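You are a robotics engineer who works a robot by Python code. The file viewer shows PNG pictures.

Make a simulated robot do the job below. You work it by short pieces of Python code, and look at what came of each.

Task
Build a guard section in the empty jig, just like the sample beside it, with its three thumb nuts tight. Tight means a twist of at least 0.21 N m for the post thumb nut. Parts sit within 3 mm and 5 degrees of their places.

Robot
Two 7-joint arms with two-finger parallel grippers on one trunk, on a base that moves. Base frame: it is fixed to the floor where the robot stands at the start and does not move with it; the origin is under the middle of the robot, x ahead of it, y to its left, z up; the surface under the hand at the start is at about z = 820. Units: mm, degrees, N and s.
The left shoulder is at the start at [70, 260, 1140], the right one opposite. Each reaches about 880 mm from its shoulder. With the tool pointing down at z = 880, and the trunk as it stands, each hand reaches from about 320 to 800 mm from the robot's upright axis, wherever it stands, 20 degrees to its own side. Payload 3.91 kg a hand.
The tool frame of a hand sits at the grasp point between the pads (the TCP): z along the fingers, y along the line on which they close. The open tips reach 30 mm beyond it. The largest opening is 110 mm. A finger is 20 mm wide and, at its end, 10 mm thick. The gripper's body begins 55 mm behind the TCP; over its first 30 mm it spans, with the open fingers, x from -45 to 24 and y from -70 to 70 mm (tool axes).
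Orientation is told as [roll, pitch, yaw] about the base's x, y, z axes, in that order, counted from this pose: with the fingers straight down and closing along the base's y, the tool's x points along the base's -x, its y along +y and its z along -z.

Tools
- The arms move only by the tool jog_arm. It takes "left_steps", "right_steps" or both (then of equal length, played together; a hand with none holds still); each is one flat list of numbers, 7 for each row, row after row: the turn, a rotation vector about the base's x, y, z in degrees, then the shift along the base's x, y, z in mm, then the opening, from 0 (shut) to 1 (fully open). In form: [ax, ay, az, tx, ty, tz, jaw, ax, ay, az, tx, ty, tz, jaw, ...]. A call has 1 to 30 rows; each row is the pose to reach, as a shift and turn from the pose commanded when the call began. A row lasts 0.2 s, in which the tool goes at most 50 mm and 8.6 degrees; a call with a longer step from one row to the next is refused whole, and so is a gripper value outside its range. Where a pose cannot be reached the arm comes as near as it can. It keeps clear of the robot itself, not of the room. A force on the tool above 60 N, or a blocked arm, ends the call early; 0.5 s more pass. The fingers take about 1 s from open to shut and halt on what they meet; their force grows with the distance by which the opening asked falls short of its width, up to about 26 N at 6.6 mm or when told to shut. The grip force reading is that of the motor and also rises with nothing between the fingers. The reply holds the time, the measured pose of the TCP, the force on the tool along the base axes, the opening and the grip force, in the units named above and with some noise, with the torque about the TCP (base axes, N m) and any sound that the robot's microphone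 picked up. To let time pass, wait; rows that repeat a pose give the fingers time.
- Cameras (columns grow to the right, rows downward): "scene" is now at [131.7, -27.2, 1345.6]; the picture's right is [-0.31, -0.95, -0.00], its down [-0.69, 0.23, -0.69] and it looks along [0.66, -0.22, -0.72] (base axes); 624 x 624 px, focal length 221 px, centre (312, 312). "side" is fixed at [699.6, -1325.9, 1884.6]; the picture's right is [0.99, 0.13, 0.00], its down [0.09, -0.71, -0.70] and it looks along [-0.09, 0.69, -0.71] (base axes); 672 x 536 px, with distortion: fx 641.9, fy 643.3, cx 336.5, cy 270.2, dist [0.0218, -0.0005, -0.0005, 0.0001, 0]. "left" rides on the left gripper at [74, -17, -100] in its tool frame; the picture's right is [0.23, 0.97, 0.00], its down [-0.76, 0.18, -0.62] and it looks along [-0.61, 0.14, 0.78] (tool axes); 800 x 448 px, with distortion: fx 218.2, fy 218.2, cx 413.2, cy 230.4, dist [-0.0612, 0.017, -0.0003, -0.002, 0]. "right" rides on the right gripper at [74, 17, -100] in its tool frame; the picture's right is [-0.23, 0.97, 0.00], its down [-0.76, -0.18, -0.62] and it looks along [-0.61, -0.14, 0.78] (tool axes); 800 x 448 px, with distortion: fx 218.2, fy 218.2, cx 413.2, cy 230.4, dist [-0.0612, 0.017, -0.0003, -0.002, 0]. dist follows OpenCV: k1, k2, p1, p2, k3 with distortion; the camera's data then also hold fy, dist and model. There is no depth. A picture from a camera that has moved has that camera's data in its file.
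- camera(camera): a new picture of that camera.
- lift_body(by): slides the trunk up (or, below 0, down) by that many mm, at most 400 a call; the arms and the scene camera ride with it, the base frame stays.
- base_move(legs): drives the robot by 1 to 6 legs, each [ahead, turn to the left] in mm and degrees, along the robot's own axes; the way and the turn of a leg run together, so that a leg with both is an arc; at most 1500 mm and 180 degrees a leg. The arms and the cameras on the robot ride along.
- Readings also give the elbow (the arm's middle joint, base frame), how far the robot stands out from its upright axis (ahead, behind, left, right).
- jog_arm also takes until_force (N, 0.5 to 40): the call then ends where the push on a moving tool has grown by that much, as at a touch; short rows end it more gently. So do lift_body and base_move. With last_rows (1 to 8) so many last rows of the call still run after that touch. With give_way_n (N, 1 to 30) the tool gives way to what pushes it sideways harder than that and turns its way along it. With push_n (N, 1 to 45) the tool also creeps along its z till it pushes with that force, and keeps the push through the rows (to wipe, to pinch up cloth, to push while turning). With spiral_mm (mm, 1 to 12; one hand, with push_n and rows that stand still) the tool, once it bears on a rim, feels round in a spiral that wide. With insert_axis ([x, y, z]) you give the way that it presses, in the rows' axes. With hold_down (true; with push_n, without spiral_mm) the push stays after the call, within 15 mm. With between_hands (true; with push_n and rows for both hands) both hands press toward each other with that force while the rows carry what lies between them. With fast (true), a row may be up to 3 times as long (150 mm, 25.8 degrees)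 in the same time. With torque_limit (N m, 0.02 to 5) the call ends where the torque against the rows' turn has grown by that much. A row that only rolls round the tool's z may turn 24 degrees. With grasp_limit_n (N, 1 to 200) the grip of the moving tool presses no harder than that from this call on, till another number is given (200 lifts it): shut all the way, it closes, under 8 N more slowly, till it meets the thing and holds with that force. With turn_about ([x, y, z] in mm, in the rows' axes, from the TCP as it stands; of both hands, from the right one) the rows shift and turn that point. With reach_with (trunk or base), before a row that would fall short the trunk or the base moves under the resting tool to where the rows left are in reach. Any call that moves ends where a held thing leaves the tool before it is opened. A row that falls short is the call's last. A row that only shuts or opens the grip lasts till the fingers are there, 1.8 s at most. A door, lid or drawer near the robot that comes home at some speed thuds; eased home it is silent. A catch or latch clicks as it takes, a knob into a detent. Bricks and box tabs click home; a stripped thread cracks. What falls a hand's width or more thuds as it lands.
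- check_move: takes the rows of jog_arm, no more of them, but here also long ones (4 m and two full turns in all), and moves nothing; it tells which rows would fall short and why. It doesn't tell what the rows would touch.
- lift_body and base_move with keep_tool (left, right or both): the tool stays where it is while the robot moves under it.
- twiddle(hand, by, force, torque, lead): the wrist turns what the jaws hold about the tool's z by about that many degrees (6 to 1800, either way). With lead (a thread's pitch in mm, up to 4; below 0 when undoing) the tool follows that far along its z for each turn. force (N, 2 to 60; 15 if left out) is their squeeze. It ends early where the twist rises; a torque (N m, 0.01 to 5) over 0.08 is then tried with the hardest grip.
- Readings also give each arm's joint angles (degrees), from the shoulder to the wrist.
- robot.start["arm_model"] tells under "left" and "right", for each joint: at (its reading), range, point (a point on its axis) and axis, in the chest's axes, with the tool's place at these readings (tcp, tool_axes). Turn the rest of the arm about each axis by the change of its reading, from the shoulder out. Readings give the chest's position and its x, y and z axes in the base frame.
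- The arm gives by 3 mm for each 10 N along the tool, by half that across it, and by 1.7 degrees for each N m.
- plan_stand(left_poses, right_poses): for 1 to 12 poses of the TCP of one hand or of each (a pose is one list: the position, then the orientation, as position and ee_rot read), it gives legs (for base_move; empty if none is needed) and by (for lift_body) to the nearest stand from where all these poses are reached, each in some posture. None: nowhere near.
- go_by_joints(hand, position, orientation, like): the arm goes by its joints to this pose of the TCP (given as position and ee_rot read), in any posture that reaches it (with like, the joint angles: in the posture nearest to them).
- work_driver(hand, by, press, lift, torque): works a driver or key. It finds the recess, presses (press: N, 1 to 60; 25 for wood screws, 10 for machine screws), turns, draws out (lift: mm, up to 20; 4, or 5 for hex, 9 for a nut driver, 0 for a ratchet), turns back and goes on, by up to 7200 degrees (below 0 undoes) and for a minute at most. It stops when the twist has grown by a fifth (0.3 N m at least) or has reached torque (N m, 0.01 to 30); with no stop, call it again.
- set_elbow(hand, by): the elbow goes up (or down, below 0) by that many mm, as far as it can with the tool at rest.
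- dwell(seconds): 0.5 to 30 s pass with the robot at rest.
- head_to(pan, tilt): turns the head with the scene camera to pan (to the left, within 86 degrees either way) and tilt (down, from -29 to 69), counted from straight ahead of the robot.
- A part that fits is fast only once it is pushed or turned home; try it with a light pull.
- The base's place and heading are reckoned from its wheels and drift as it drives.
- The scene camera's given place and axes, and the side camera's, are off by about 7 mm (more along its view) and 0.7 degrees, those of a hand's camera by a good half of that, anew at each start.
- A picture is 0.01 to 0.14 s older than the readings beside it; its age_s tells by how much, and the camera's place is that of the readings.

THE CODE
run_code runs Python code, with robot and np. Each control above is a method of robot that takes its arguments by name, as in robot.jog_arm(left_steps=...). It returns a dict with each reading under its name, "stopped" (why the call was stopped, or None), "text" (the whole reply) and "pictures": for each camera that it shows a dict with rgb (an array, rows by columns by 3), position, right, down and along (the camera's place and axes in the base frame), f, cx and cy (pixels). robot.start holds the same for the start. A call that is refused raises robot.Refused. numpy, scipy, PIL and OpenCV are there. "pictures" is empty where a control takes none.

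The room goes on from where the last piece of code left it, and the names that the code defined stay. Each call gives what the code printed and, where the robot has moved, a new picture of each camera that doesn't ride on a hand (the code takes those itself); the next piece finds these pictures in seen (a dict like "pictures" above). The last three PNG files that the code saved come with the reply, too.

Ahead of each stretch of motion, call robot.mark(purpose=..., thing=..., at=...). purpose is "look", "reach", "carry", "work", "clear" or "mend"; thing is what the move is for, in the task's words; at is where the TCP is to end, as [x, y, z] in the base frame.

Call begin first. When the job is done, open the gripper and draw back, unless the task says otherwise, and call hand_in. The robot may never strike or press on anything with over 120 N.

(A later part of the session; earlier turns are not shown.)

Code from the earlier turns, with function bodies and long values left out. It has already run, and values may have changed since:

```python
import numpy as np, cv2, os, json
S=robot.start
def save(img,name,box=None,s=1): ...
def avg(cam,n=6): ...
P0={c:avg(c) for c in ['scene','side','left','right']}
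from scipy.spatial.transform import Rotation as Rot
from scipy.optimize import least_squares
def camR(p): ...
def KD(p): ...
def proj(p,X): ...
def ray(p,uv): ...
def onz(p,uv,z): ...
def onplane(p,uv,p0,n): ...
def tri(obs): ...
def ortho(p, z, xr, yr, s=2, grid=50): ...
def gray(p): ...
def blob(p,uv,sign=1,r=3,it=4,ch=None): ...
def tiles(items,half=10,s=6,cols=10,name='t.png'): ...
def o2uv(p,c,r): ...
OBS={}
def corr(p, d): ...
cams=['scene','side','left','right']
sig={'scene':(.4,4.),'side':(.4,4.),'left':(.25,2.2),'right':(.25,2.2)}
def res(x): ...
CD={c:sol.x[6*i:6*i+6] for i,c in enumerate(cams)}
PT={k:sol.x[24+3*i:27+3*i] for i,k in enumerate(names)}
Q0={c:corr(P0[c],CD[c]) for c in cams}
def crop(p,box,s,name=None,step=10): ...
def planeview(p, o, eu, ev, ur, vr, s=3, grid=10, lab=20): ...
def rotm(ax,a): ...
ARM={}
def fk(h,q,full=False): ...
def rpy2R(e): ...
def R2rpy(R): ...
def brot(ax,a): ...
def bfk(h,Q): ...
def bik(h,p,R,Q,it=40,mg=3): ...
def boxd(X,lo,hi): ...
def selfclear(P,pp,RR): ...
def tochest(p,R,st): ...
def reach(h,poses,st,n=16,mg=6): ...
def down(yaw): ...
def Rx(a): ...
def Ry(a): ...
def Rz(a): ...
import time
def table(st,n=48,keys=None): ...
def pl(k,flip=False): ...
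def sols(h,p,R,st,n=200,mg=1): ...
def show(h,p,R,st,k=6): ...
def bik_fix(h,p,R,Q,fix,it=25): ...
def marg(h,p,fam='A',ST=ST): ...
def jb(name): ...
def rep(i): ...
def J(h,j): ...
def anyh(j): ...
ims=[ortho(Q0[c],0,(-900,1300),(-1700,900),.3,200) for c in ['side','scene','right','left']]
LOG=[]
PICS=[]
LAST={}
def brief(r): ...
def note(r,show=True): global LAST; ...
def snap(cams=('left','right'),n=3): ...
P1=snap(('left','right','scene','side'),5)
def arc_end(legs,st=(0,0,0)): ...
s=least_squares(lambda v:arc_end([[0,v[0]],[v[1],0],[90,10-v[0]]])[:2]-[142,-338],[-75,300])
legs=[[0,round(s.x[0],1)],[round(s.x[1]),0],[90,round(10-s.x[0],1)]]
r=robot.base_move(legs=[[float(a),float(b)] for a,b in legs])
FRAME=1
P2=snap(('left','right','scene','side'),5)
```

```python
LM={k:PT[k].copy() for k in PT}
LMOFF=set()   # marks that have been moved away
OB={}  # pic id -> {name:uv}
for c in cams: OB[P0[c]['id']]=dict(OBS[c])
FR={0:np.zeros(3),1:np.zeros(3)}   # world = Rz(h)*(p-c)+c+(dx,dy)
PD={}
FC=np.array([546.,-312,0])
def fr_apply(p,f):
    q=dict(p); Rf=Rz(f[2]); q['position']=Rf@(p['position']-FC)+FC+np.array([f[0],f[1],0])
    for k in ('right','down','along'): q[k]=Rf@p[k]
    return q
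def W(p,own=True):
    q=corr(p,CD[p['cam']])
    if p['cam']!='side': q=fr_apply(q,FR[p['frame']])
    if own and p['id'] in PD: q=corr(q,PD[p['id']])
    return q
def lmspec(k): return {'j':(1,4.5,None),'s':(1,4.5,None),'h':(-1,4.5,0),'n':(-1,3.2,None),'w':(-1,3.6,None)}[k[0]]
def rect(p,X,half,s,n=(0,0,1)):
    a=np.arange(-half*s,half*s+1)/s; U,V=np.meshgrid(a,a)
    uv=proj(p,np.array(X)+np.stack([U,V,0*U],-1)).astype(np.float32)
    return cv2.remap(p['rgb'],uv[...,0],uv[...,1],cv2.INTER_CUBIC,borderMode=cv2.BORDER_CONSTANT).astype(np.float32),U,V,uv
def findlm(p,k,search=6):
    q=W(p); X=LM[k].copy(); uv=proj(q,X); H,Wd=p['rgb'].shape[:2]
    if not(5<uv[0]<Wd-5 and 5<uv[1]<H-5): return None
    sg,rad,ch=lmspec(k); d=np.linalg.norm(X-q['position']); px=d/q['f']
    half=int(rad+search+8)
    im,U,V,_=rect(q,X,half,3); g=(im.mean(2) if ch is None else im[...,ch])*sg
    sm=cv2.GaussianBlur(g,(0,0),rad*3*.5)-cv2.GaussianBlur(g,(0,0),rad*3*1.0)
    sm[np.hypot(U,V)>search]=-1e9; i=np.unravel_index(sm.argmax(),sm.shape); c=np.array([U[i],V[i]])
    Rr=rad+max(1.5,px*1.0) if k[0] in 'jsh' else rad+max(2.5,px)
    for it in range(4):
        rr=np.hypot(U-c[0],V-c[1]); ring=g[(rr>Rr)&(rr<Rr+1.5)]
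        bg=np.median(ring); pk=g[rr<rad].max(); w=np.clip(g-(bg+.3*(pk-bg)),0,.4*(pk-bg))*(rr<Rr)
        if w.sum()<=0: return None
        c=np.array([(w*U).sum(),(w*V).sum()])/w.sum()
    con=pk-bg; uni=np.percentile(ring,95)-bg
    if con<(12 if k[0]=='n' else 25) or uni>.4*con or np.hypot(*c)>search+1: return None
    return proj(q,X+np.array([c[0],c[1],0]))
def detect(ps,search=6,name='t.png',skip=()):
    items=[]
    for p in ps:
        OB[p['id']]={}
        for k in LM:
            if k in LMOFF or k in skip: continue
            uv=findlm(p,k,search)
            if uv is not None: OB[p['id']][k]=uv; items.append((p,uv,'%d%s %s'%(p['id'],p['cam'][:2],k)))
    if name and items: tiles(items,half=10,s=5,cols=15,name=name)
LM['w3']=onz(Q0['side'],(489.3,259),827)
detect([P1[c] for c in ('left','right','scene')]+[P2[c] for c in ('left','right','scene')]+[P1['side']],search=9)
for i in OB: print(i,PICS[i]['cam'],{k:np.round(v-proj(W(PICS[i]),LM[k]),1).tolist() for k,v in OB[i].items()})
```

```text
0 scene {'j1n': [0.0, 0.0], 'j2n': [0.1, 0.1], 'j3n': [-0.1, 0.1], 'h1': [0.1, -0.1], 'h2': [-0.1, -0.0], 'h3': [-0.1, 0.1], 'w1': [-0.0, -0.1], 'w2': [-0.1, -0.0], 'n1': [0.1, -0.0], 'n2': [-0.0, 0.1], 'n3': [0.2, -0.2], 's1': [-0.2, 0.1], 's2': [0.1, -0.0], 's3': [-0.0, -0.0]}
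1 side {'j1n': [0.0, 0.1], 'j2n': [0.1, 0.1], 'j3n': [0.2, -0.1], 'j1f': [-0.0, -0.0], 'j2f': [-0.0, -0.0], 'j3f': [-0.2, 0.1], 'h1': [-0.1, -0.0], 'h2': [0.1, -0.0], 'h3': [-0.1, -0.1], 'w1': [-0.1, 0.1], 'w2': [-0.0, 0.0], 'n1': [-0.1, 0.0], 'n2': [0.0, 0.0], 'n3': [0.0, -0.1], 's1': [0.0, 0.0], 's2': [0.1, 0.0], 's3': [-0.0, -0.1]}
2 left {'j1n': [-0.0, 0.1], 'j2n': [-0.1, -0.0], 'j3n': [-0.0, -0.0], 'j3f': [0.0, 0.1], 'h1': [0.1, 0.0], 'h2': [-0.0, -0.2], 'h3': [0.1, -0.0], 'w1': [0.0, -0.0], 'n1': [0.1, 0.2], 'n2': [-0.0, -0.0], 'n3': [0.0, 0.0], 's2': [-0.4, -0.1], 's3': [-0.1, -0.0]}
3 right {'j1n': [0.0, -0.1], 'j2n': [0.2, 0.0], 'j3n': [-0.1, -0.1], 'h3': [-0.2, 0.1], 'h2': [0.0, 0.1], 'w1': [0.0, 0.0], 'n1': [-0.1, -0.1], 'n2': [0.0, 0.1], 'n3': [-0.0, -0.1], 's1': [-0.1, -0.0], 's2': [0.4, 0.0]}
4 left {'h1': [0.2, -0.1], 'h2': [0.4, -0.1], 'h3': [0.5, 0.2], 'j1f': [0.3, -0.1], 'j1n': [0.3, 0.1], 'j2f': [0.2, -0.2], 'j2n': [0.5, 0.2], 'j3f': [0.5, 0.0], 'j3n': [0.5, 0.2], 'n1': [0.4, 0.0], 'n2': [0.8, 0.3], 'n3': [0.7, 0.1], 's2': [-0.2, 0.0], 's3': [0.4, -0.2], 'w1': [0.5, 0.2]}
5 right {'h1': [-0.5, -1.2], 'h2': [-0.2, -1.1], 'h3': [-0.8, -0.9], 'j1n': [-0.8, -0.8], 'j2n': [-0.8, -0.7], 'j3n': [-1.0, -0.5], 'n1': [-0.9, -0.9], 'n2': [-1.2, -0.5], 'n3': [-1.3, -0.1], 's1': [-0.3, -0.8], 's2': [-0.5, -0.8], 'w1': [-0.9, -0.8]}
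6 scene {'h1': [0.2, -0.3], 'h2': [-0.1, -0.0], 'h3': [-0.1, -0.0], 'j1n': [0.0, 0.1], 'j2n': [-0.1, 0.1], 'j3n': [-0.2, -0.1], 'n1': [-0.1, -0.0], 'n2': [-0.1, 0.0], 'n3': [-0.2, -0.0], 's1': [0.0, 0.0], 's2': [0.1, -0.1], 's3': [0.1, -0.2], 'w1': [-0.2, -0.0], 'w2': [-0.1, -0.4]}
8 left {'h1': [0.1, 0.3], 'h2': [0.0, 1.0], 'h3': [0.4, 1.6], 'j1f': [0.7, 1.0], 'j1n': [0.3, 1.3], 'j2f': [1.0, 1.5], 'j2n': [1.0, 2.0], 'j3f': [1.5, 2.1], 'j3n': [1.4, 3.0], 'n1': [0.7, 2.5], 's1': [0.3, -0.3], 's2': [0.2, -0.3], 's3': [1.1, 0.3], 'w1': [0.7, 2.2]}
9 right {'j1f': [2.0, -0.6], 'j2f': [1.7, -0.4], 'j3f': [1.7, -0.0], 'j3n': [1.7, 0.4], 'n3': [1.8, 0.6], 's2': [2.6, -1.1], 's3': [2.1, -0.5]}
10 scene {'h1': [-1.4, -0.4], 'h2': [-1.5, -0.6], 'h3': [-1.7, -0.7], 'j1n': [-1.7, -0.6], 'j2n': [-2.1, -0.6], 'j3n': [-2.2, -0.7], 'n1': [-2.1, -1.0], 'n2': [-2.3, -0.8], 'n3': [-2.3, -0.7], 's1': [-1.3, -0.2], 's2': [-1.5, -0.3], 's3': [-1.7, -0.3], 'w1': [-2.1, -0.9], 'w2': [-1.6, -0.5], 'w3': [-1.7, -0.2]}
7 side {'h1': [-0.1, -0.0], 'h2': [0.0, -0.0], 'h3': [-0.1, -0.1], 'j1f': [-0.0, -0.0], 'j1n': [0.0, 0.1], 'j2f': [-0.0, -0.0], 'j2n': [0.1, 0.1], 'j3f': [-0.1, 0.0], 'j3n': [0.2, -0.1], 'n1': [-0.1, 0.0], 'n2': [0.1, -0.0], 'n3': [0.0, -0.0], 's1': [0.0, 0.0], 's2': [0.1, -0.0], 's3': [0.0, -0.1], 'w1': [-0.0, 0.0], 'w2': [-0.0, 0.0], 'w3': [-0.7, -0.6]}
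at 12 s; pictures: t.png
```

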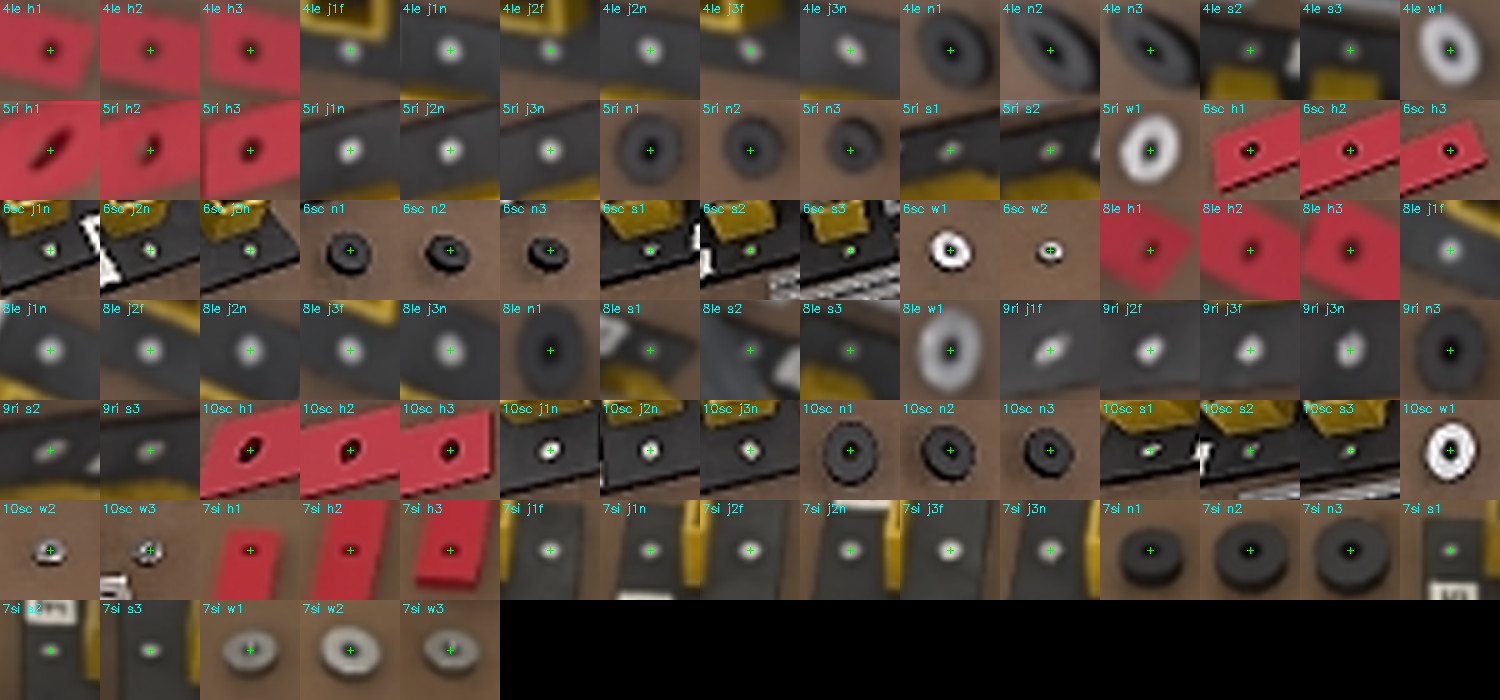

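```python
def mounts():
    out={}
    for h in ('left','right'):
        ts=[];Rs=[];seen_=set()
        for p in PICS:
            if p['cam']==h and p['log'] not in seen_:
                seen_.add(p['log']); e=LOG[p['log']]; R=rpy2R(e[h+'_ee_rot'])
                ts.append(R.T@(p['position']-np.array(e[h+'_position']))); Rs.append(camR(p)@R)
        out[h]=(np.mean(ts,0),Rot.from_matrix(Rs).mean().as_matrix()); print(h,np.array(ts),out[h][1])
    return out
MT=mounts()
crop(P2['left'],(270,160,360,230),10,None,10)
a=np.hstack([crop(P2['left'],(290,160,350,220),12),crop(P2['left'],(470,195,530,255),12)])
b=np.hstack([crop(P2['right'],(295,180,355,240),12),crop(P2['right'],(490,145,550,205),12)])
save(np.clip(np.vstack([a,b]).astype(float)*1.4,0,255).astype(np.uint8),'a.png')
def toolcam(h,p=None):
    t,M=MT[h]; q=dict(p if p is not None else P2[h]); q['position']=t; q['right'],q['down'],q['along']=M; return q
for h in MT:
    for d in (np.zeros(6),CD[h]):
        q=corr(toolcam(h),d); print(h,[proj(q,np.array([x,y,30.])).round(1).tolist() for y in (-55,55) for x in (10,-10)])
```

```text
left [[  74.97  -18.93  -99.8 ]
 [  75.05  -17.43 -100.87]
 [  74.53  -18.7   -99.8 ]] [[ 0.23  0.97  0.  ]
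 [-0.76  0.18 -0.62]
 [-0.61  0.14  0.78]]
right [[ 72.17  19.23 -99.3 ]
 [ 73.64  18.53 -99.67]
 [ 75.14  17.23 -99.8 ]] [[-0.23  0.97 -0.  ]
 [-0.76 -0.18 -0.62]
 [-0.61 -0.14  0.78]]
left [[332.9, 169.7], [332.6, 196.8], [493.7, 204.1], [481.9, 226.1]]
left [[327.4, 173.5], [327.5, 199.3], [483.2, 205.6], [472.5, 226.8]]
right [[331.1, 202.9], [343.1, 225.2], [493.1, 168.4], [493.5, 195.7]]
right [[332.2, 198.9], [344.3, 221.7], [496.6, 163.6], [496.7, 191.6]]
at 12 s; pictures: a.png
```

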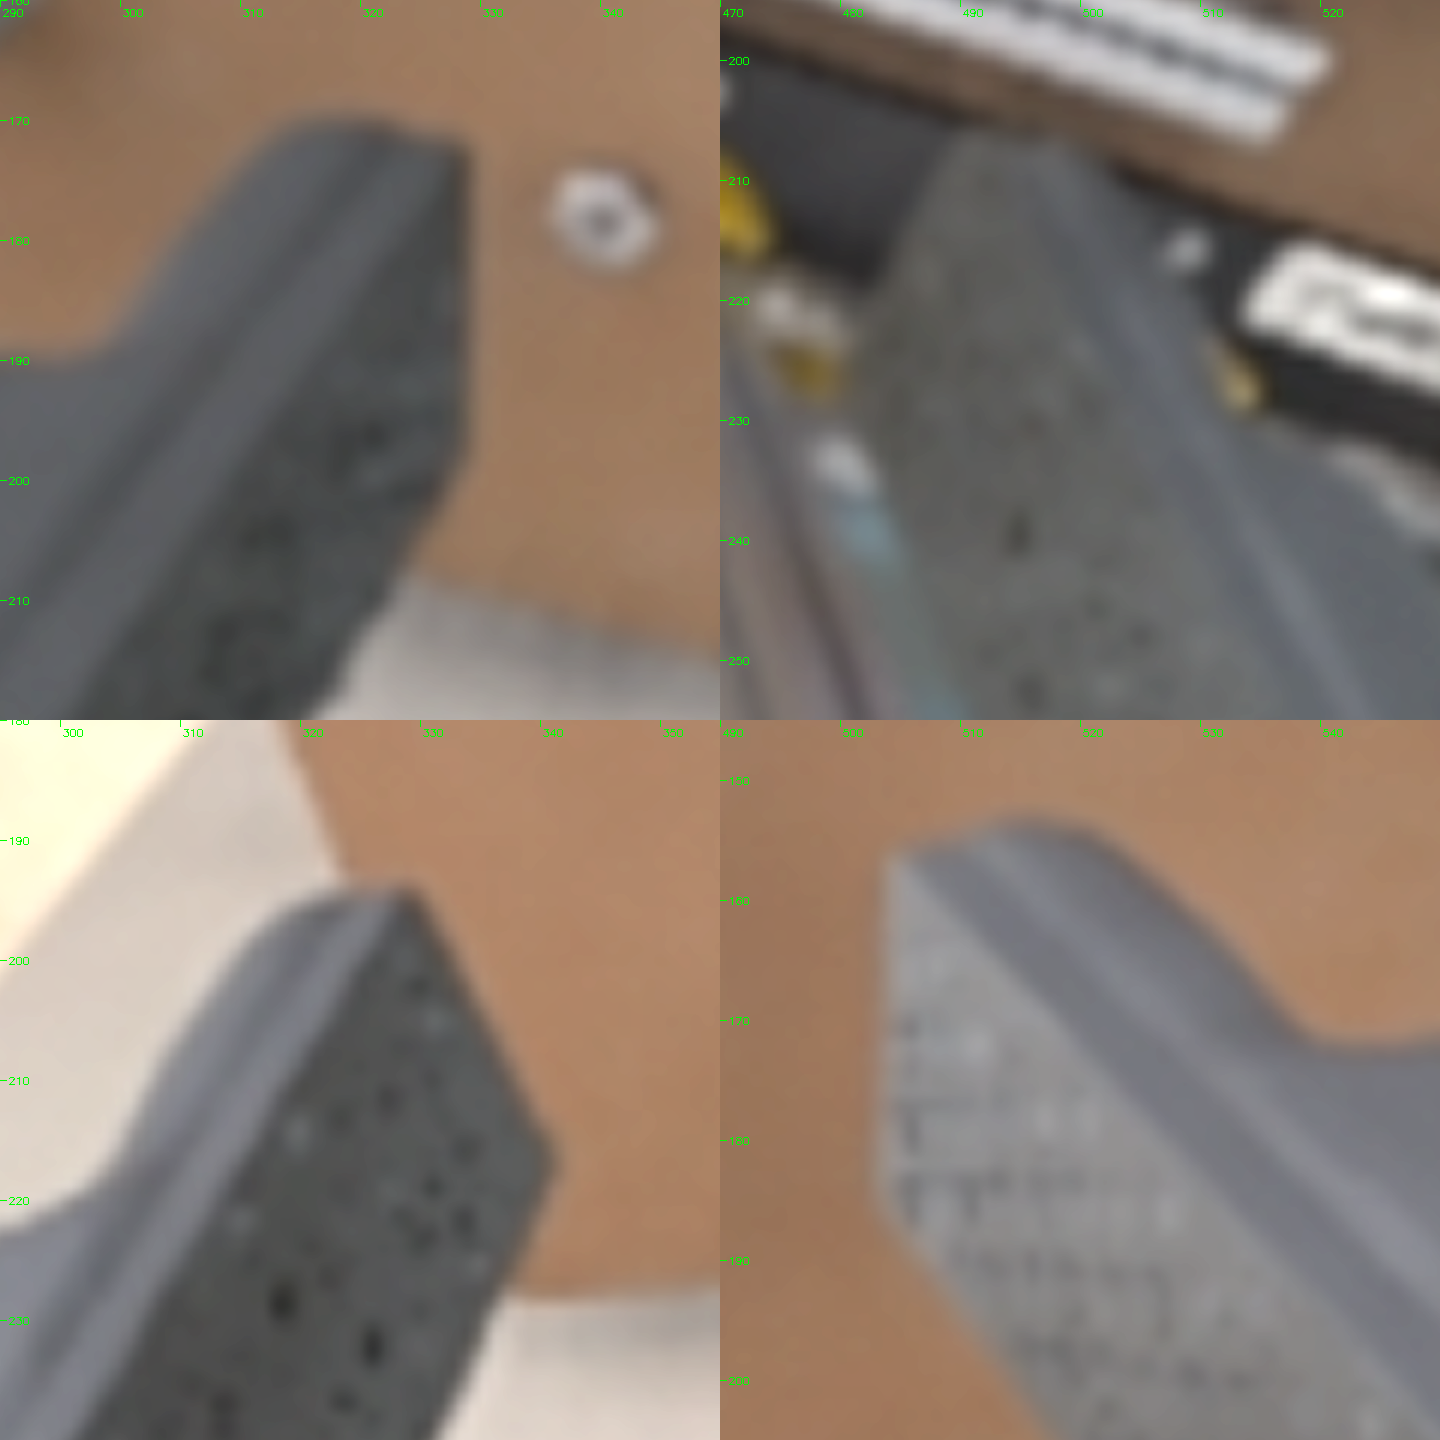

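```python
SCR={'left':[(265.5,278.5),(343.3,290),(506.3,310.3),(560.3,316.3)],'right':[(241,310.3),(306.3,302),(506.3,273.3),(600.5,258)]}
items=[]
for h in SCR:
    for uv in SCR[h]:
        p=dict(P2[h]); p['rgb']=np.clip(p['rgb'].astype(float)*2,0,255).astype(np.uint8); items.append((p,uv,h))
tiles(items,half=14,s=12,cols=4)
```

```text
at 12 s; pictures: t.png
```

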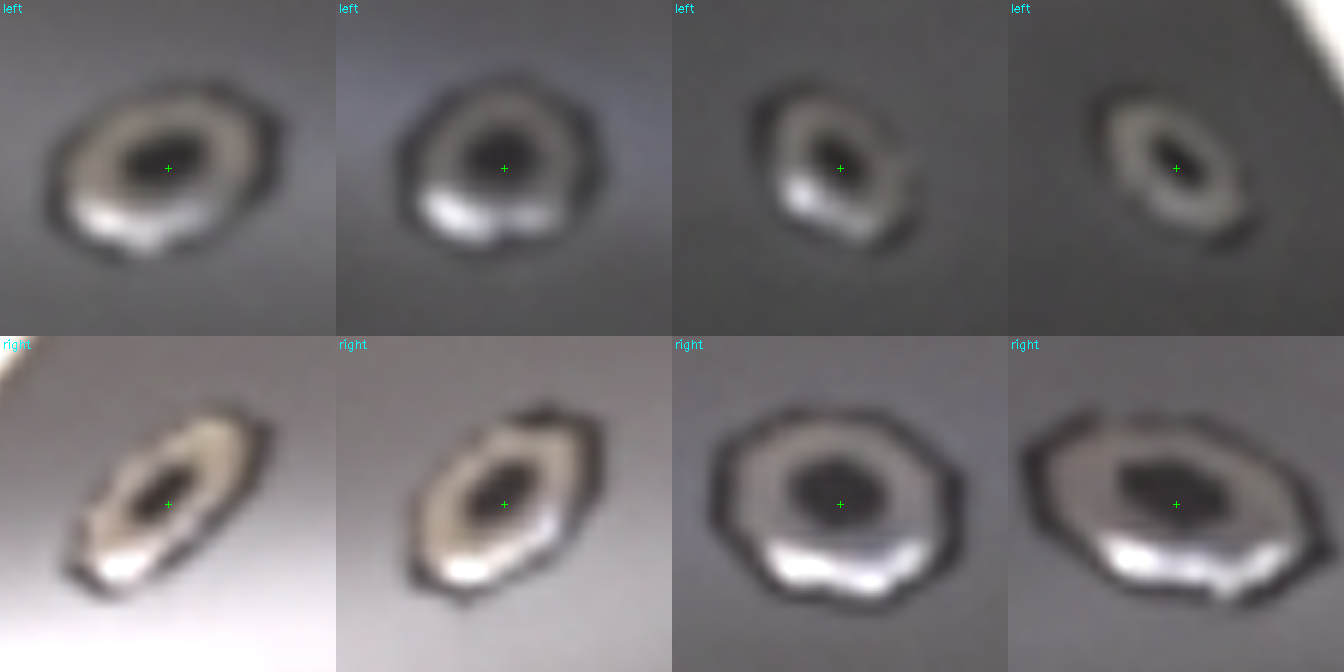

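```python
SCR['left']=np.array(SCR['left'])+np.array([(-.4,-.6),(-.2,-.75),(-.05,-.6),(0,-.55)])
SCR['right']=np.array(SCR['right'])+np.array([(-.45,-.75),(-.2,-.85),(-.2,-.85),(-.3,-1.0)])
TIP={'left':[((1,-1),(329.2,172.2)),((-1,-1),(328.9,198.3)),((1,1),(490.2,205.8))],
     'right':[((1,-1),(329.7,193.8)),((-1,-1),(341.7,217.5)),((1,1),(503.9,160.8)),((-1,1),(502.9,185.3))]}
# nominal mounts (mirror images of each other)
Ml=MT['left'][1]; Mr=MT['right'][1]; Sg=np.diag([1.,-1,1]); Sc=np.diag([-1.,1,1])
Mavg=Rot.from_matrix([Ml,Sc@Mr@Sg]).mean().as_matrix()
MT={'left':(np.array([74.2,-17.6,-99.9]),Mavg),'right':(np.array([74.2,17.6,-99.9]),Sc@Mavg@Sg)}
def base_pose(p):
    # best reading of the camera's nominal pose: mean of the picture's own data and the TCP reading
    if p['cam'] not in MT: return p
    if 'bp' in p: return p['bp']
    h=p['cam']; e=LOG[p['log']]; R=rpy2R(e[h+'_ee_rot']); t,M=MT[h]
    pos=np.array(e[h+'_position'])+R@t; q={k:v for k,v in p.items() if k!='bp'}
    if np.linalg.norm(pos-p['position'])<6:
        q['position']=.6*pos+.4*p['position']; q['right'],q['down'],q['along']=Rot.from_matrix([M@R.T,camR(p)]).mean().as_matrix()
    else: print('reading and picture differ',p['id'],pos-p['position'])
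    p['bp']=q; return q
def W(p,own=True):
    q=base_pose(p)
    if p['cam']!='side': q=fr_apply(q,FR[p['frame']])
    if own and p['id'] in PD: q=corr(q,PD[p['id']])
    return corr(q,CD[p['cam']])
HG=np.array([24.,-62,25,45,10,55,30])
def BA(verbose=True,ids=None):
    global HG
    from scipy.sparse import lil_matrix
    ids=[i for i in (ids or OB) if len(OB[i])>0]; mov=[i for i in ids if PICS[i]['cam']!='side']; names=list(LM); frs=[f for f in FR if f!=0]
    o_f=24; o_h=o_f+3*len(frs); o_l=o_h+7; o_p=o_l+3*len(names)
    x0=np.r_[np.concatenate([CD[c] for c in cams]),np.concatenate([FR[f] for f in frs]),HG,np.concatenate([LM[k] for k in names]),np.concatenate([PD.get(i,np.zeros(6)) for i in mov])]
    L0=np.array([LM[k] for k in names])
    def unpack(x):
        for i,c in enumerate(cams): CD[c]=x[6*i:6*i+6].copy()
        for i,f in enumerate(frs): FR[f]=x[o_f+3*i:o_f+3*i+3].copy()
        for i,k in enumerate(names): LM[k]=x[o_l+3*i:o_l+3*i+3].copy()
        for j,i in enumerate(mov): PD[i]=x[o_p+6*j:o_p+6*j+6].copy()
    def blocks(x,only=None):
        unpack(x); out=[]
        for i in ids:
            if only is not None and i!=only: out.append(None); continue
            q=W(PICS[i]); ks=list(OB[i]); X=np.array([LM[k] for k in ks]); e=proj(q,X)-np.array([OB[i][k] for k in ks])
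            dist=np.linalg.norm(X-q['position'],axis=1); sg=np.sqrt(.15**2+(np.array([.15 if k[0] in 'js' else .4 for k in ks])*q['f']/dist)**2)
            r=(e/sg[:,None]).ravel()
            if i in mov: r=np.r_[r,PD[i][:3]/.08,PD[i][3:]/.55]
            out.append(r)
        if only is None:
            r=[]; g=x[o_h:o_h+7]
            for c in cams: r+=list(CD[c][:3]/sig[c][0])+list(CD[c][3:]/sig[c][1])
            for h in MT:
                q=corr(toolcam(h),CD[h])
                r+=list(((proj(q,np.array([[g[0],y,g[1]] for y in (-g[3],-g[2],g[2],g[3])]))-SCR[h])/.3).ravel())
                for (sx,sy),uv in TIP[h]: r+=list((proj(q,np.array([sx*g[4],sy*g[5],g[6]]))-uv)/.4)
            r+=[(g[4]-10)/.3,(g[5]-55)/.15,(g[6]-30)/.3]
            for grp in ['js','h','n','w']:
                z=np.array([LM[k][2] for k in names if k[0] in grp]); r+=list((z-z.mean())/(.1 if grp=='js' else .3))
            r+=list(((x[o_l:o_p].reshape(-1,3)-L0)/30).ravel())
            out.append(np.array(r))
        return out
    f=lambda x:np.concatenate(blocks(x))
    def jac(x):
        b=blocks(x); off=np.r_[0,np.cumsum([len(a) for a in b])]; f0=np.concatenate(b); Jm=np.zeros((len(f0),len(x)))
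        for j in range(o_p):
            y=x.copy(); y[j]+=1e-4; Jm[:,j]=(f(y)-f0)/1e-4
        for a in range(6):
            y=x.copy(); y[o_p+a::6]+=1e-4; d=(f(y)-f0)/1e-4
            for j,i in enumerate(mov):
                k=ids.index(i); Jm[off[k]:off[k+1],o_p+6*j+a]=d[off[k]:off[k+1]]
        return Jm
    s=least_squares(f,x0,jac,loss='soft_l1',f_scale=1.5,max_nfev=12,x_scale='jac'); unpack(s.x); HG=s.x[o_h:o_h+7].copy()
    if verbose:
        sd=np.sqrt(np.diag(np.linalg.inv(s.jac.T@s.jac)))
        print('rms',np.sqrt(np.mean(s.fun**2)),'hand',HG)
        for i,c in enumerate(cams): print(c,CD[c],'+-',sd[6*i:6*i+6])
        print(FR)
        for i,k in enumerate(names):
            if k not in LMOFF and (verbose>1 or k[0]=='j'): print(k,LM[k],sd[o_l+3*i:o_l+3*i+3])
        print('spacing',[round(np.linalg.norm(LM[a]-LM[b]),2) for a,b in [('j1n','j2n'),('j2n','j3n'),('j1f','j2f'),('j2f','j3f'),('h1','h2'),('h2','h3'),('j1n','j1f'),('j3n','j3f')]])
    return s
OB[8].pop('s2',None); OB[10].pop('w3',None)
t0=time.time(); s=BA(2); print(time.time()-t0)
for i in PD: print(i,PICS[i]['cam'],PD[i])
```

```text
rms 5.393099264333833 hand [ 23.7  -63.93  28.84  49.99  10.04  55.41  30.52]
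scene [-0.52  0.05  0.53 -0.2   0.5   5.16] +- [0.1  0.11 0.1  1.29 1.35 1.99]
side [-0.46 -0.04  0.13 -0.41 -0.21  1.16] +- [0.06 0.09 0.1  2.33 2.25 2.89]
left [-0.05  0.34  0.29  3.9  -1.37 -5.53] +- [0.1  0.1  0.1  1.07 0.54 1.8 ]
right [-0.04 -0.01 -0.01 -1.3   3.19  2.24] +- [0.1  0.09 0.09 1.06 0.77 1.73]
{0: array([0., 0., 0.]), 1: array([-0.88, -3.47, -0.12])}
h1 [424.2  149.66 828.22] [1.44 1.38 2.04]
h2 [431.05 -10.49 828.13] [1.25 1.12 2.02]
h3 [ 438.17 -170.87  827.87] [1.12 0.97 2.02]
j1f [ 580.35 -150.1   834.85] [1.21 1.09 1.98]
j1n [ 500.02 -152.64  834.83] [1.14 1.   1.98]
j2f [ 586.23 -310.    834.88] [1.15 1.07 1.98]
j2n [ 505.88 -313.24  834.84] [1.09 0.99 1.98]
j3f [ 592.25 -470.48  834.85] [1.17 1.17 1.98]
j3n [ 511.86 -473.51  834.88] [1.12 1.12 1.98]
n1 [ 445.64 -343.09  834.17] [1.08 0.99 1.99]
n2 [ 479.76 -592.09  834.3 ] [1.19 1.27 1.99]
n3 [ 544.6  -658.78  834.55] [1.28 1.38 2.  ]
s1 [783.85 299.11 834.82] [1.83 1.94 1.98]
s2 [789.89 138.33 834.92] [1.66 1.65 1.98]
s3 [795.58 -22.55 834.91] [1.52 1.43 1.98]
w1 [ 403.63 -278.8   827.3 ] [1.09 0.96 2.01]
w2 [ 868.85 -430.41  827.41] [1.56 1.5  2.03]
w3 [ 911.63 -229.38  827.29] [1.69 1.78 2.04]
spacing [np.float64(160.7), np.float64(160.38), np.float64(160.01), np.float64(160.59), np.float64(160.3), np.float64(160.54), np.float64(80.37), np.float64(80.45)]
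1.3047339916229248
0 scene [ 0.01 -0.    0.01 -0.03 -0.1   0.47]
2 left [-0.01  0.01 -0.    0.15  0.    0.09]
3 right [-0.01 -0.    0.01  0.38  0.14  0.17]
4 left [-0.02  0.01 -0.01  0.17  0.32 -0.05]
5 right [-0.04  0.03  0.07  1.22  0.31  0.25]
6 scene [ 0.    0.   -0.    0.02 -0.09 -0.04]
8 left [ 0.09 -0.06  0.06 -0.28 -0.3  -1.88]
9 right [ 0.03 -0.01 -0.   -0.33 -0.29 -0.3 ]
10 scene [-0.13  0.09 -0.05  0.83  0.75 -1.51]
at 12 s; pictures: none, as the robot has not moved
```

```python
for k in range(5): s=BA(0); print(np.sqrt(np.mean(s.fun**2)),s.cost)
s=BA(2)
for i in PD: print(i,PICS[i]['cam'],PD[i])
for h in MT:
    q=corr(toolcam(h),CD[h]); g=HG
    print(h,q['position'],(proj(q,np.array([[g[0],y,g[1]] for y in (-g[3],-g[2],g[2],g[3])]))-SCR[h]).round(2).tolist(),[(proj(q,np.array([sx*g[4],sy*g[5],g[6]]))-uv).round(2).tolist() for (sx,sy),uv in TIP[h]])
for i in OB: print(i,PICS[i]['cam'],np.array([v-proj(W(PICS[i]),LM[k]) for k,v in OB[i].items()]).std(0))
```

```text
4.939901440427665 460.8604452623116
1.0924668920678862 124.56424842859334
0.7726858026272887 84.63130977585158
0.7721784434767786 84.29768653981604
0.7721885696865 84.29741359102374
rms 0.7721888917584472 hand [ 23.19 -62.93  25.01  45.56   9.57  55.1   29.94]
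scene [-0.71 -0.09  0.39  2.56 -1.87 11.66] +- [0.09 0.08 0.07 0.84 1.05 0.86]
side [-0.45 -0.16  0.02  6.08  5.31  2.69] +- [0.06 0.07 0.07 1.86 1.76 2.14]
left [-0.04  0.54  0.25  0.01 -1.69 -1.08] +- [0.08 0.07 0.05 0.19 0.31 0.59]
right [ 0.09  0.18 -0.12 -2.29  5.13 10.26] +- [0.08 0.06 0.05 0.16 0.29 0.56]
{0: array([0., 0., 0.]), 1: array([-1.9 , -5.83, -0.19])}
h1 [426.61 146.84 823.93] [0.82 0.81 1.16]
h2 [434.   -13.34 823.79] [0.73 0.58 1.13]
h3 [ 441.53 -173.77  823.54] [0.67 0.45 1.12]
j1f [ 583.59 -152.45  830.29] [0.78 0.53 1.08]
j1n [ 503.35 -155.35  830.28] [0.68 0.46 1.08]
j2f [ 589.89 -312.52  830.32] [0.75 0.51 1.08]
j2n [ 509.62 -315.86  830.28] [0.68 0.44 1.08]
j3f [ 596.33 -472.88  830.26] [0.77 0.59 1.08]
j3n [ 516.04 -476.1   830.31] [0.72 0.56 1.08]
n1 [ 449.51 -345.95  829.69] [0.66 0.46 1.11]
n2 [ 484.38 -594.7   829.67] [0.76 0.7  1.12]
n3 [ 549.38 -661.14  829.79] [0.83 0.78 1.13]
s1 [785.7  296.97 830.25] [1.19 1.16 1.08]
s2 [792.22 136.48 830.33] [1.12 0.93 1.08]
s3 [798.54 -24.33 830.32] [1.04 0.73 1.08]
w1 [ 407.31 -281.77  822.91] [0.65 0.43 1.11]
w2 [ 872.76 -431.94  822.8 ] [1.14 0.81 1.16]
w3 [ 914.95 -231.1   822.86] [1.27 1.21 1.18]
spacing [np.float64(160.63), np.float64(160.37), np.float64(160.19), np.float64(160.48), np.float64(160.36), np.float64(160.6), np.float64(80.3), np.float64(80.35)]
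0 scene [ 0.01  0.01  0.02 -0.04  0.3   0.24]
2 left [ 0.02  0.   -0.07 -0.1  -0.2   0.02]
3 right [ 0.04 -0.06  0.   -0.41 -0.17  0.  ]
4 left [-0.01 -0.02 -0.06  0.03  0.37 -0.53]
5 right [-0.02 -0.01  0.05  0.57 -0.29  0.82]
6 scene [-0.    0.02  0.02  0.02 -0.14 -0.07]
8 left [ 0.02 -0.05  0.07 -0.02  0.12 -0.77]
9 right [-0.   -0.01 -0.01  0.22  0.07  0.15]
10 scene [-0.03 -0.03 -0.03  0.07 -0.17 -0.06]
left [ 76.14 -18.05 -99.69] [[-0.04, -0.06], [-0.06, -0.11], [-0.07, 0.07], [-0.03, 0.03]] [[0.36, 0.2], [0.54, -0.1], [0.14, 0.16]]
right [ 64.59  12.99 -95.06] [[0.05, 0.14], [-0.14, 0.08], [-0.15, -0.1], [0.0, 0.0]] [[0.17, 0.24], [0.42, 0.02], [0.06, -4.21], [0.51, 0.2]]
0 scene [0.09 0.12]
1 side [0.07 0.06]
2 left [0.13 0.12]
3 right [0.16 0.08]
4 left [0.13 0.1 ]
5 right [0.15 0.12]
6 scene [0.06 0.12]
8 left [0.12 0.07]
9 right [0.03 0.07]
10 scene [0.08 0.09]
7 side [0.06 0.05]
at 12 s; pictures: none, as the robot has not moved
```

```python
TIP['right'][2]=((1,1),(503.9,156.4))
sig={'scene':(.45,np.array([4,4,9.])),'side':(.45,np.array([4,4,9.])),'left':(.27,np.array([2.5,2.5,6.])),'right':(.27,np.array([2.5,2.5,6.]))}
for k in range(2): BA(0)
s=BA(2)
def sampleg(p,uv,ch=None):
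    key='g%s'%ch
    if key not in p or p[key].shape!=p['rgb'].shape[:2]:
        im=p['rgb'].astype(np.float32)
        p[key]=im.mean(2) if ch is None else im@np.array(ch,np.float32)
    uv=np.asarray(uv,np.float32); sh=uv.shape[:-1]; uv=uv.reshape(-1,uv.shape[-2],2)
    return cv2.remap(p[key],uv[...,0],uv[...,1],cv2.INTER_CUBIC,borderMode=cv2.BORDER_REPLICATE).reshape(sh)
def edgepts(q,A,B,nrm,pol,rng_mm,n=12,ch=None,minc=8,t0=.1,t1=.9):
    # edge A-B; nrm: direction (3D) across it; pol: sign of the brightness step along nrm (0 any)
    ts=np.linspace(t0,t1,n); X=np.array(A)+ts[:,None]*(np.array(B)-np.array(A)); out=[]
    H,Wd=q['rgb'].shape[:2]; tdir=(np.array(B)-np.array(A)); tdir=tdir/np.linalg.norm(tdir)
    for t,x in zip(ts,X):
        u=proj(q,x); ut=proj(q,x+tdir*.5)-u; un=proj(q,x+np.array(nrm)*.5)-u
        if not(3<u[0]<Wd-4 and 3<u[1]<H-4): continue
        ut/=np.linalg.norm(ut); nn=np.array([-ut[1],ut[0]]); sc=un@nn*2
        if sc<0: nn=-nn; sc=-sc
        R=max(1.5,rng_mm*sc); a=np.arange(-R-1,R+1.01,.125)
        uv=u+a[None,:,None]*nn+np.array([-1,0,1])[:,None,None]*ut
        g=sampleg(q,uv,ch).mean(0); d=(g[8:]-g[:-8]); aa=a[4:-4]
        d=np.abs(d) if pol==0 else d*pol; d2=np.where(np.abs(aa)<=R,d,-1e9); i=d2.argmax()
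        if d[i]<minc or abs(aa[i])>R-.2: continue
        lo=i
        while lo>0 and d[lo-1]>.6*d[i] and i-lo<16: lo-=1
        hi=i
        while hi<len(d)-1 and d[hi+1]>.6*d[i] and hi-i<16: hi+=1
        w=d[lo:hi+1]-.6*d[i]; out.append((t,u+nn*(w@aa[lo:hi+1]/w.sum()),nn,sc))
    return out
def fitmodel(model,x0,qs,prior,rngs=(3,1.5,1),show=None,ch=None,minc=8,verbose=True):
    # model(x) -> list of (A,B,nrm,pol,n[,cams]); qs: cameras in the model's frame
    x=np.array(x0,float); x0=x.copy()
    for rg in rngs:
        E=model(x); M=[]
        for qi,q in enumerate(qs):
            for ei,e in enumerate(E):
                o=e[5] if len(e)>5 else {}
                if 'only' in o and qi not in o['only']: continue
                pts=edgepts(q,e[0],e[1],e[2],e[3],rg,e[4],o.get('ch',ch),o.get('minc',minc),o.get('t0',.1),o.get('t1',.9))
                if pts: M.append((qi,ei,np.array([a[0] for a in pts]),np.array([a[1] for a in pts]),np.array([a[2] for a in pts]),np.array([a[3] for a in pts])))
        def rs(y,split=False):
            E=model(y); r=[]
            for qi,ei,t,uv,nn,sc in M:
                X=np.array(E[ei][0])+t[:,None]*(np.array(E[ei][1])-np.array(E[ei][0])); r.append(((proj(qs[qi],X)-uv)*nn).sum(1)/.3)
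            if split: return r
            return np.concatenate(r+[(y-x0)/np.array(prior)])
        s=least_squares(rs,x,loss='cauchy'); x=s.x
    if verbose:
        print('fit',x,'sd',np.sqrt(np.diag(np.linalg.inv(s.jac.T@s.jac))))
        if verbose>1: print('  ',' '.join('c%d/e%d:%d,%.2f'%(m[0],m[1],len(r),np.median(r*.3/m[5])) for m,r in zip(M,rs(x,True))))
    if show:
        ims=[overlay(q,[(e[0],e[1]) for e in model(x)],pts=[uv for m in M if m[0]==qi for uv in m[3]],size=1400//max(2,len(qs)) if len(qs)>1 else 1100) for qi,q in enumerate(qs)]
        Hm=max(i.shape[0] for i in ims); save(np.hstack([np.pad(i,((0,Hm-i.shape[0]),(0,4),(0,0))) for i in ims]),show)
    return x
def overlay(q,segs,pts=(),size=700,box=None,pad=12,gain=1):
    U=[proj(q,np.array(a)+np.linspace(0,1,12)[:,None]*(np.array(b)-np.array(a))) for a,b in segs]
    H,Wd=q['rgb'].shape[:2]
    if box is None:
        al=np.concatenate(U); al=al[(al[:,0]>-100)&(al[:,0]<Wd+100)&(al[:,1]>-100)&(al[:,1]<H+100)]
        if not len(al): return np.zeros((10,10,3),np.uint8)
        lo=np.maximum(al.min(0)-pad,0).astype(int); hi=np.minimum(al.max(0)+pad,[Wd,H]).astype(int); box=(lo[0],lo[1],max(hi[0],lo[0]+10),max(hi[1],lo[1]+10))
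    s=size/max(box[2]-box[0],box[3]-box[1]); im=crop(q,box,s,step=0); im=np.clip(im*float(gain),0,255).astype(np.uint8)
    for u in U:
        v=((u-box[:2])*s); v=v[np.abs(v).max(1)<5000]
        if len(v)>1: cv2.polylines(im,[(v*16).astype(np.int32)],False,(0,255,0),1,cv2.LINE_AA,4)
    for u in pts: cv2.circle(im,tuple(((np.array(u)-box[:2])*s).astype(int).tolist()),1,(255,0,0),-1)
    return im
def barmodel(x):
    # cx,cy,ztop,direction(deg),length,width
    c=np.array(x[:3]); a=np.radians(x[3]); d=np.array([np.cos(a),np.sin(a),0]); n=np.array([-d[1],d[0],0]); L_,w=x[4]/2,x[5]/2; E=[]
    for s in (1,-1):
        E.append((c-d*L_+s*n*w,c+d*L_+s*n*w,s*n,-1,16))
        for t in (1,-1): E.append((c+s*d*L_+t*n*5,c+s*d*L_+t*n*(w-1),s*d,-1,3))
    return E
PART={}
g0={'postA':(665,117,848,92,257,30),'postB':(739,-10,848,92.6,257,30),'postC':(622,-783,848,4.6,257,30),'R1':(501,3,838,92.3,129,30),'R2':(570,-6,838,92.3,129,30),'R3':(714,-281,838,-2,129,30),'R4':(686,-439,838,92,129,30),'R5':(617,-660,838,92.5,129,30),'R6':(926,-114,838,87.5,129,30)}
for k,x0 in g0.items():
    qs=[W(PICS[i]) for i in (1,8,9,4,10)]
    print(k,end=' '); PART[k]=fitmodel(barmodel,x0,qs,(5,5,3,3,3,1),rngs=(4,2,1.5),show={'postA':'a.png','R2':'b.png','postC':'c.png'}.get(k))
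```

```text
rms 0.5462872458348631 hand [ 23.03 -62.76  25.02  45.58   9.64  55.06  29.98]
scene [-0.72 -0.08  0.4   2.49 -1.98 12.07] +- [0.09 0.08 0.07 0.83 1.05 0.86]
side [-0.44 -0.15  0.03  5.94  5.45  3.52] +- [0.06 0.07 0.07 1.87 1.77 2.35]
left [-0.03  0.53  0.25 -0.02 -1.67 -0.88] +- [0.08 0.07 0.05 0.19 0.3  0.58]
right [ 0.08  0.17 -0.11 -2.23  5.14 10.49] +- [0.08 0.06 0.05 0.16 0.29 0.55]
{0: array([0., 0., 0.]), 1: array([-2.04, -5.73, -0.19])}
h1 [426.79 146.67 823.97] [0.82 0.83 1.18]
h2 [434.15 -13.44 823.83] [0.73 0.59 1.15]
h3 [ 441.65 -173.8   823.58] [0.67 0.45 1.14]
j1f [ 583.64 -152.51  830.32] [0.79 0.53 1.1 ]
j1n [ 503.44 -155.39  830.31] [0.69 0.46 1.1 ]
j2f [ 589.91 -312.52  830.35] [0.76 0.51 1.1 ]
j2n [ 509.68 -315.84  830.32] [0.68 0.45 1.1 ]
j3f [ 596.32 -472.8   830.3 ] [0.79 0.6  1.1 ]
j3n [ 516.08 -476.02  830.35] [0.72 0.57 1.1 ]
n1 [ 449.6  -345.91  829.74] [0.66 0.46 1.13]
n2 [ 484.41 -594.55  829.73] [0.76 0.73 1.15]
n3 [ 549.37 -660.98  829.85] [0.84 0.81 1.16]
s1 [785.73 296.65 830.28] [1.22 1.19 1.11]
s2 [792.22 136.23 830.37] [1.15 0.95 1.11]
s3 [798.51 -24.5  830.36] [1.08 0.74 1.1 ]
w1 [ 407.42 -281.75  822.95] [0.65 0.43 1.13]
w2 [ 872.59 -431.93  822.84] [1.2  0.82 1.18]
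w3 [ 914.79 -231.21  822.9 ] [1.33 1.21 1.2 ]
spacing [np.float64(160.57), np.float64(160.31), np.float64(160.13), np.float64(160.41), np.float64(160.28), np.float64(160.53), np.float64(80.26), np.float64(80.31)]
postA fit [664.09 119.83 845.14  91.67 257.68  30.28] sd [0.13 0.3  0.31 0.09 0.4  0.2 ]
postB fit [738.5   -8.26 845.58  92.98 257.3   30.2 ] sd [0.14 0.25 0.3  0.09 0.37 0.2 ]
postC fit [ 622.39 -783.15  844.93    5.19  256.27   30.53] sd [0.12 0.08 0.12 0.07 0.24 0.16]
R1 fit [500.95   4.28 834.97  92.75 129.93  30.  ] sd [0.08 0.22 0.31 0.13 0.36 0.15]
R2 fit [569.19  -5.43 835.25  92.73 129.8   29.96] sd [0.09 0.22 0.26 0.14 0.31 0.15]
R3 fit [ 713.13 -280.66  835.07   -2.04  128.65   30.78] sd [0.14 0.12 0.2  0.17 0.27 0.19]
R4 fit [ 685.55 -439.09  835.1    92.31  129.41   29.99] sd [0.1  0.14 0.23 0.15 0.27 0.16]
R5 fit [ 617.23 -659.55  834.72   92.83  129.52   30.12] sd [0.08 0.13 0.21 0.13 0.26 0.15]
R6 fit [ 926.6  -112.52  834.26   88.02  130.87   30.27] sd [0.18 0.27 0.31 0.21 0.4  0.24]
at 12 s; pictures: a.png, c.png, b.png
```

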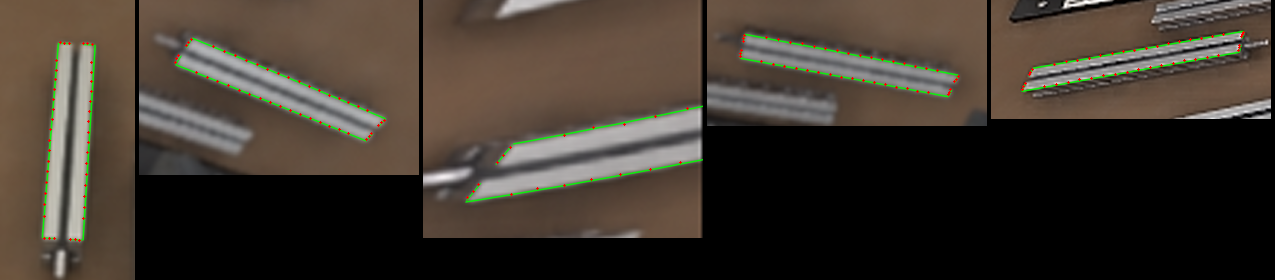

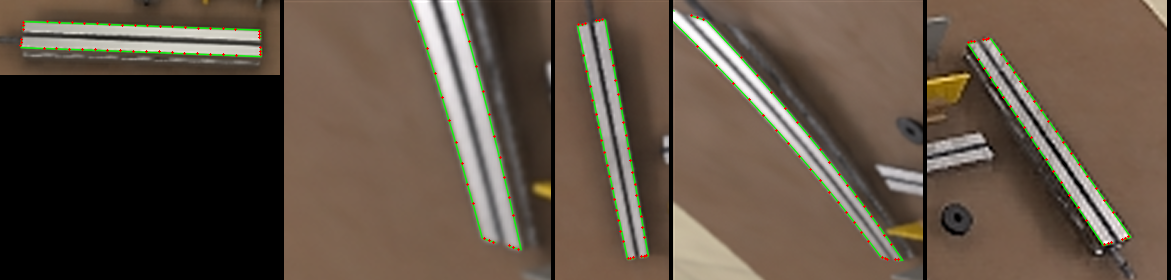

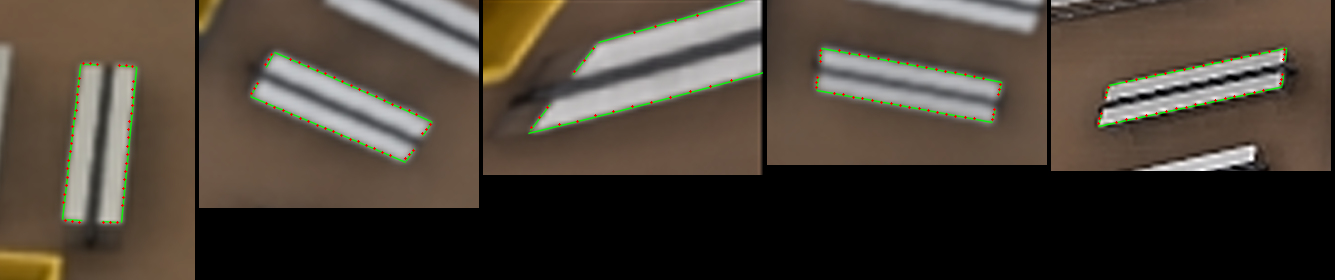

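```python
YEL=(0.5,0.5,-1.0)
def jigaxes(a):
    a=np.radians(a); return np.array([np.sin(a),-np.cos(a),0]),np.array([np.cos(a),np.sin(a),0])
def sockmodel(x,which=(0,1,2)):
    # cx,cy,ztop,yaw,spacing,outer,inner
    eu,en=jigaxes(x[3]); E=[]
    for i in which:
        c=np.array(x[:3])+eu*(i-1)*x[4]
        for d,n in ((eu,en),(-eu,en),(en,eu),(-en,eu)):
            E.append((c+d*x[5]/2-n*x[5]/2,c+d*x[5]/2+n*x[5]/2,d,-1,6,{'t0':.2,'t1':.8}))
            E.append((c+d*x[6]/2-n*x[6]/2,c+d*x[6]/2+n*x[6]/2,d,1,6,{'t0':.2,'t1':.8}))
    return E
jc=np.mean([LM[k] for k in LM if k[0]=='j'],0); d=LM['j1n']+LM['j1f']-LM['j3n']-LM['j3f']; jy=np.degrees(np.arctan2(-d[0],d[1])); print(jc,jy)
SK=fitmodel(sockmodel,(jc[0],jc[1],864,jy,160.3,42,33),[W(PICS[i]) for i in (1,2,3,8,9)],(2,2,4,.3,.3,2,2),rngs=(2.5,1.5,1.2),show='a.png')
def interp(p0,R0,p1,R1,n):
    rv=Rot.from_matrix(R1@R0.T).as_rotvec()
    return [(np.array(p0)+(np.array(p1)-np.array(p0))*t,Rot.from_rotvec(rv*t).as_matrix()@R0) for t in np.linspace(0,1,n+1)[1:]]
def follow(h,q,poses,st,opt=True,show=False):
    m=ARM[h]; rg=m['rng']; q=np.array(q,float); out=[]
    for p,R in poses:
        pc,Rc=tochest(p,R,st)
        for it in range(14):
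            pp,RR,P,A=fk(h,q,True); e=np.r_[(pc-pp)/300,Rot.from_matrix(Rc@RR.T).as_rotvec()]
            Jm=np.c_[np.cross(A,pp-P)/300,A].T; Ji=Jm.T@np.linalg.inv(Jm@Jm.T+2e-4*np.eye(6)); dq=np.degrees(Ji@e)
            if opt and it<10:
                nv=np.linalg.svd(Jm)[2][-1]; g=np.exp(-(q-rg[:,0])/8)-np.exp(-(rg[:,1]-q)/8); dq+=nv*np.clip(20*(nv@g),-1,1)
            q=np.clip(q+dq*min(1,15/(np.abs(dq).max()+1e-9)),rg[:,0],rg[:,1])
        pp,RR,P,A=fk(h,q,True); mar=np.minimum(q-rg[:,0],rg[:,1]-q)
        out.append((q.copy(),mar.min(),mar.argmin()+1,np.linalg.norm(pc-pp),selfclear(P[None],pp[None],RR[None])[0]))
    if show:
        for o in out[::show]+[out[-1]]: print('    ',np.round(o[0]).astype(int),'m %.0f j%d err %.1f clr %.0f'%o[1:])
    return out
def summ(o):
    i=int(np.argmin([a[1] for a in o])); return 'min margin %.0f (j%d, step %d/%d) err %.1f clr %.0f'%(o[i][1],o[i][2],i,len(o),max(a[3] for a in o),min(a[4] for a in o))
ST1=(140.5,-351,8.8,1300)
for yaw in (92,-88):
  for phi in (0,25):
    Rg=Rz(2)@Rx(phi)@down(yaw-2); Ri=Rz(2)@Rx(phi-90)@down(yaw-2)
    for nm,pg,pi in [('A>2',(664,110,848),(550,-314,965)),('B>1',(739,-18,848),(544,-154,965))]:
        Q,E,cl=sols('left',pg,Rg,ST1); Q=Q[Q[:,2]<0]
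        if not len(Q): print(yaw,phi,nm,'none'); continue
        rg=ARM['left']['rng']; q=Q[np.minimum(Q-rg[:,0],rg[:,1]-Q).min(1).argmax()]
        up=np.array(pg)+[0,0,80]; ov=np.array(pi)+[0,0,70]
        o=follow('left',q,interp(pg,Rg,up,Rg,3)+interp(up,Rg,ov,Ri,15)+interp(ov,Ri,pi,Ri,3),ST1)
        print(yaw,phi,nm,summ(o),np.round(o[0][0]),np.round(o[-1][0]))
```

```text
[ 549.85 -314.18  830.33] 2.261931074946827
fit [ 549.94 -314.02  862.84    2.25  160.45   43.39   32.83] sd [0.05 0.05 0.07 0.02 0.06 0.09 0.11]
92 0 A>2 min margin 23 (j5, step 2/21) err 0.0 clr 224 [  86.   34. -122.   69.  -57.    9. -148.] [  50.   31.  -94.   97.   -1.   29. -133.]
92 0 B>1 min margin 22 (j5, step 2/21) err 0.0 clr 222 [  83.   13. -120.   50.  -61.   14. -144.] [  52.   49.  -93.   95.   -3.   49. -134.]
92 25 A>2 min margin 13 (j5, step 2/21) err 0.0 clr 228 [  86.   22. -128.   69.  -69.   -8. -135.] [  65.   31. -100.  108.  -17.    6. -124.]
92 25 B>1 min margin 0 (j6, step 3/21) err 202.5 clr 50 [  48.    3.  -18.   50.  -54. -102.  147.] [  27.  -23.   42.  115.   19. -115.   50.]
-88 0 A>2 min margin 22 (j5, step 2/21) err 0.0 clr 223 [  85.   34. -119.   68.  -59.    7.   30.] [ 49.  32. -92.  97.  -3.  29.  47.]
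-88 0 B>1 min margin 20 (j5, step 2/21) err 0.0 clr 222 [  83.   13. -118.   49.  -63.   13.   34.] [ 50.  49. -91.  95.  -6.  48.  45.]
-88 25 A>2 min margin 13 (j5, step 2/21) err 0.0 clr 228 [  86.   22. -128.   69.  -69.   -8.   45.] [ 65.  31. -99. 108. -17.   6.  56.]
-88 25 B>1 min margin 0 (j6, step 2/21) err 202.6 clr 50 [  50.    2.  -19.   45.  -63. -100.  -24.] [  27.  -23.   42.  115.   19. -115. -130.]
at 12 s; pictures: a.png
```

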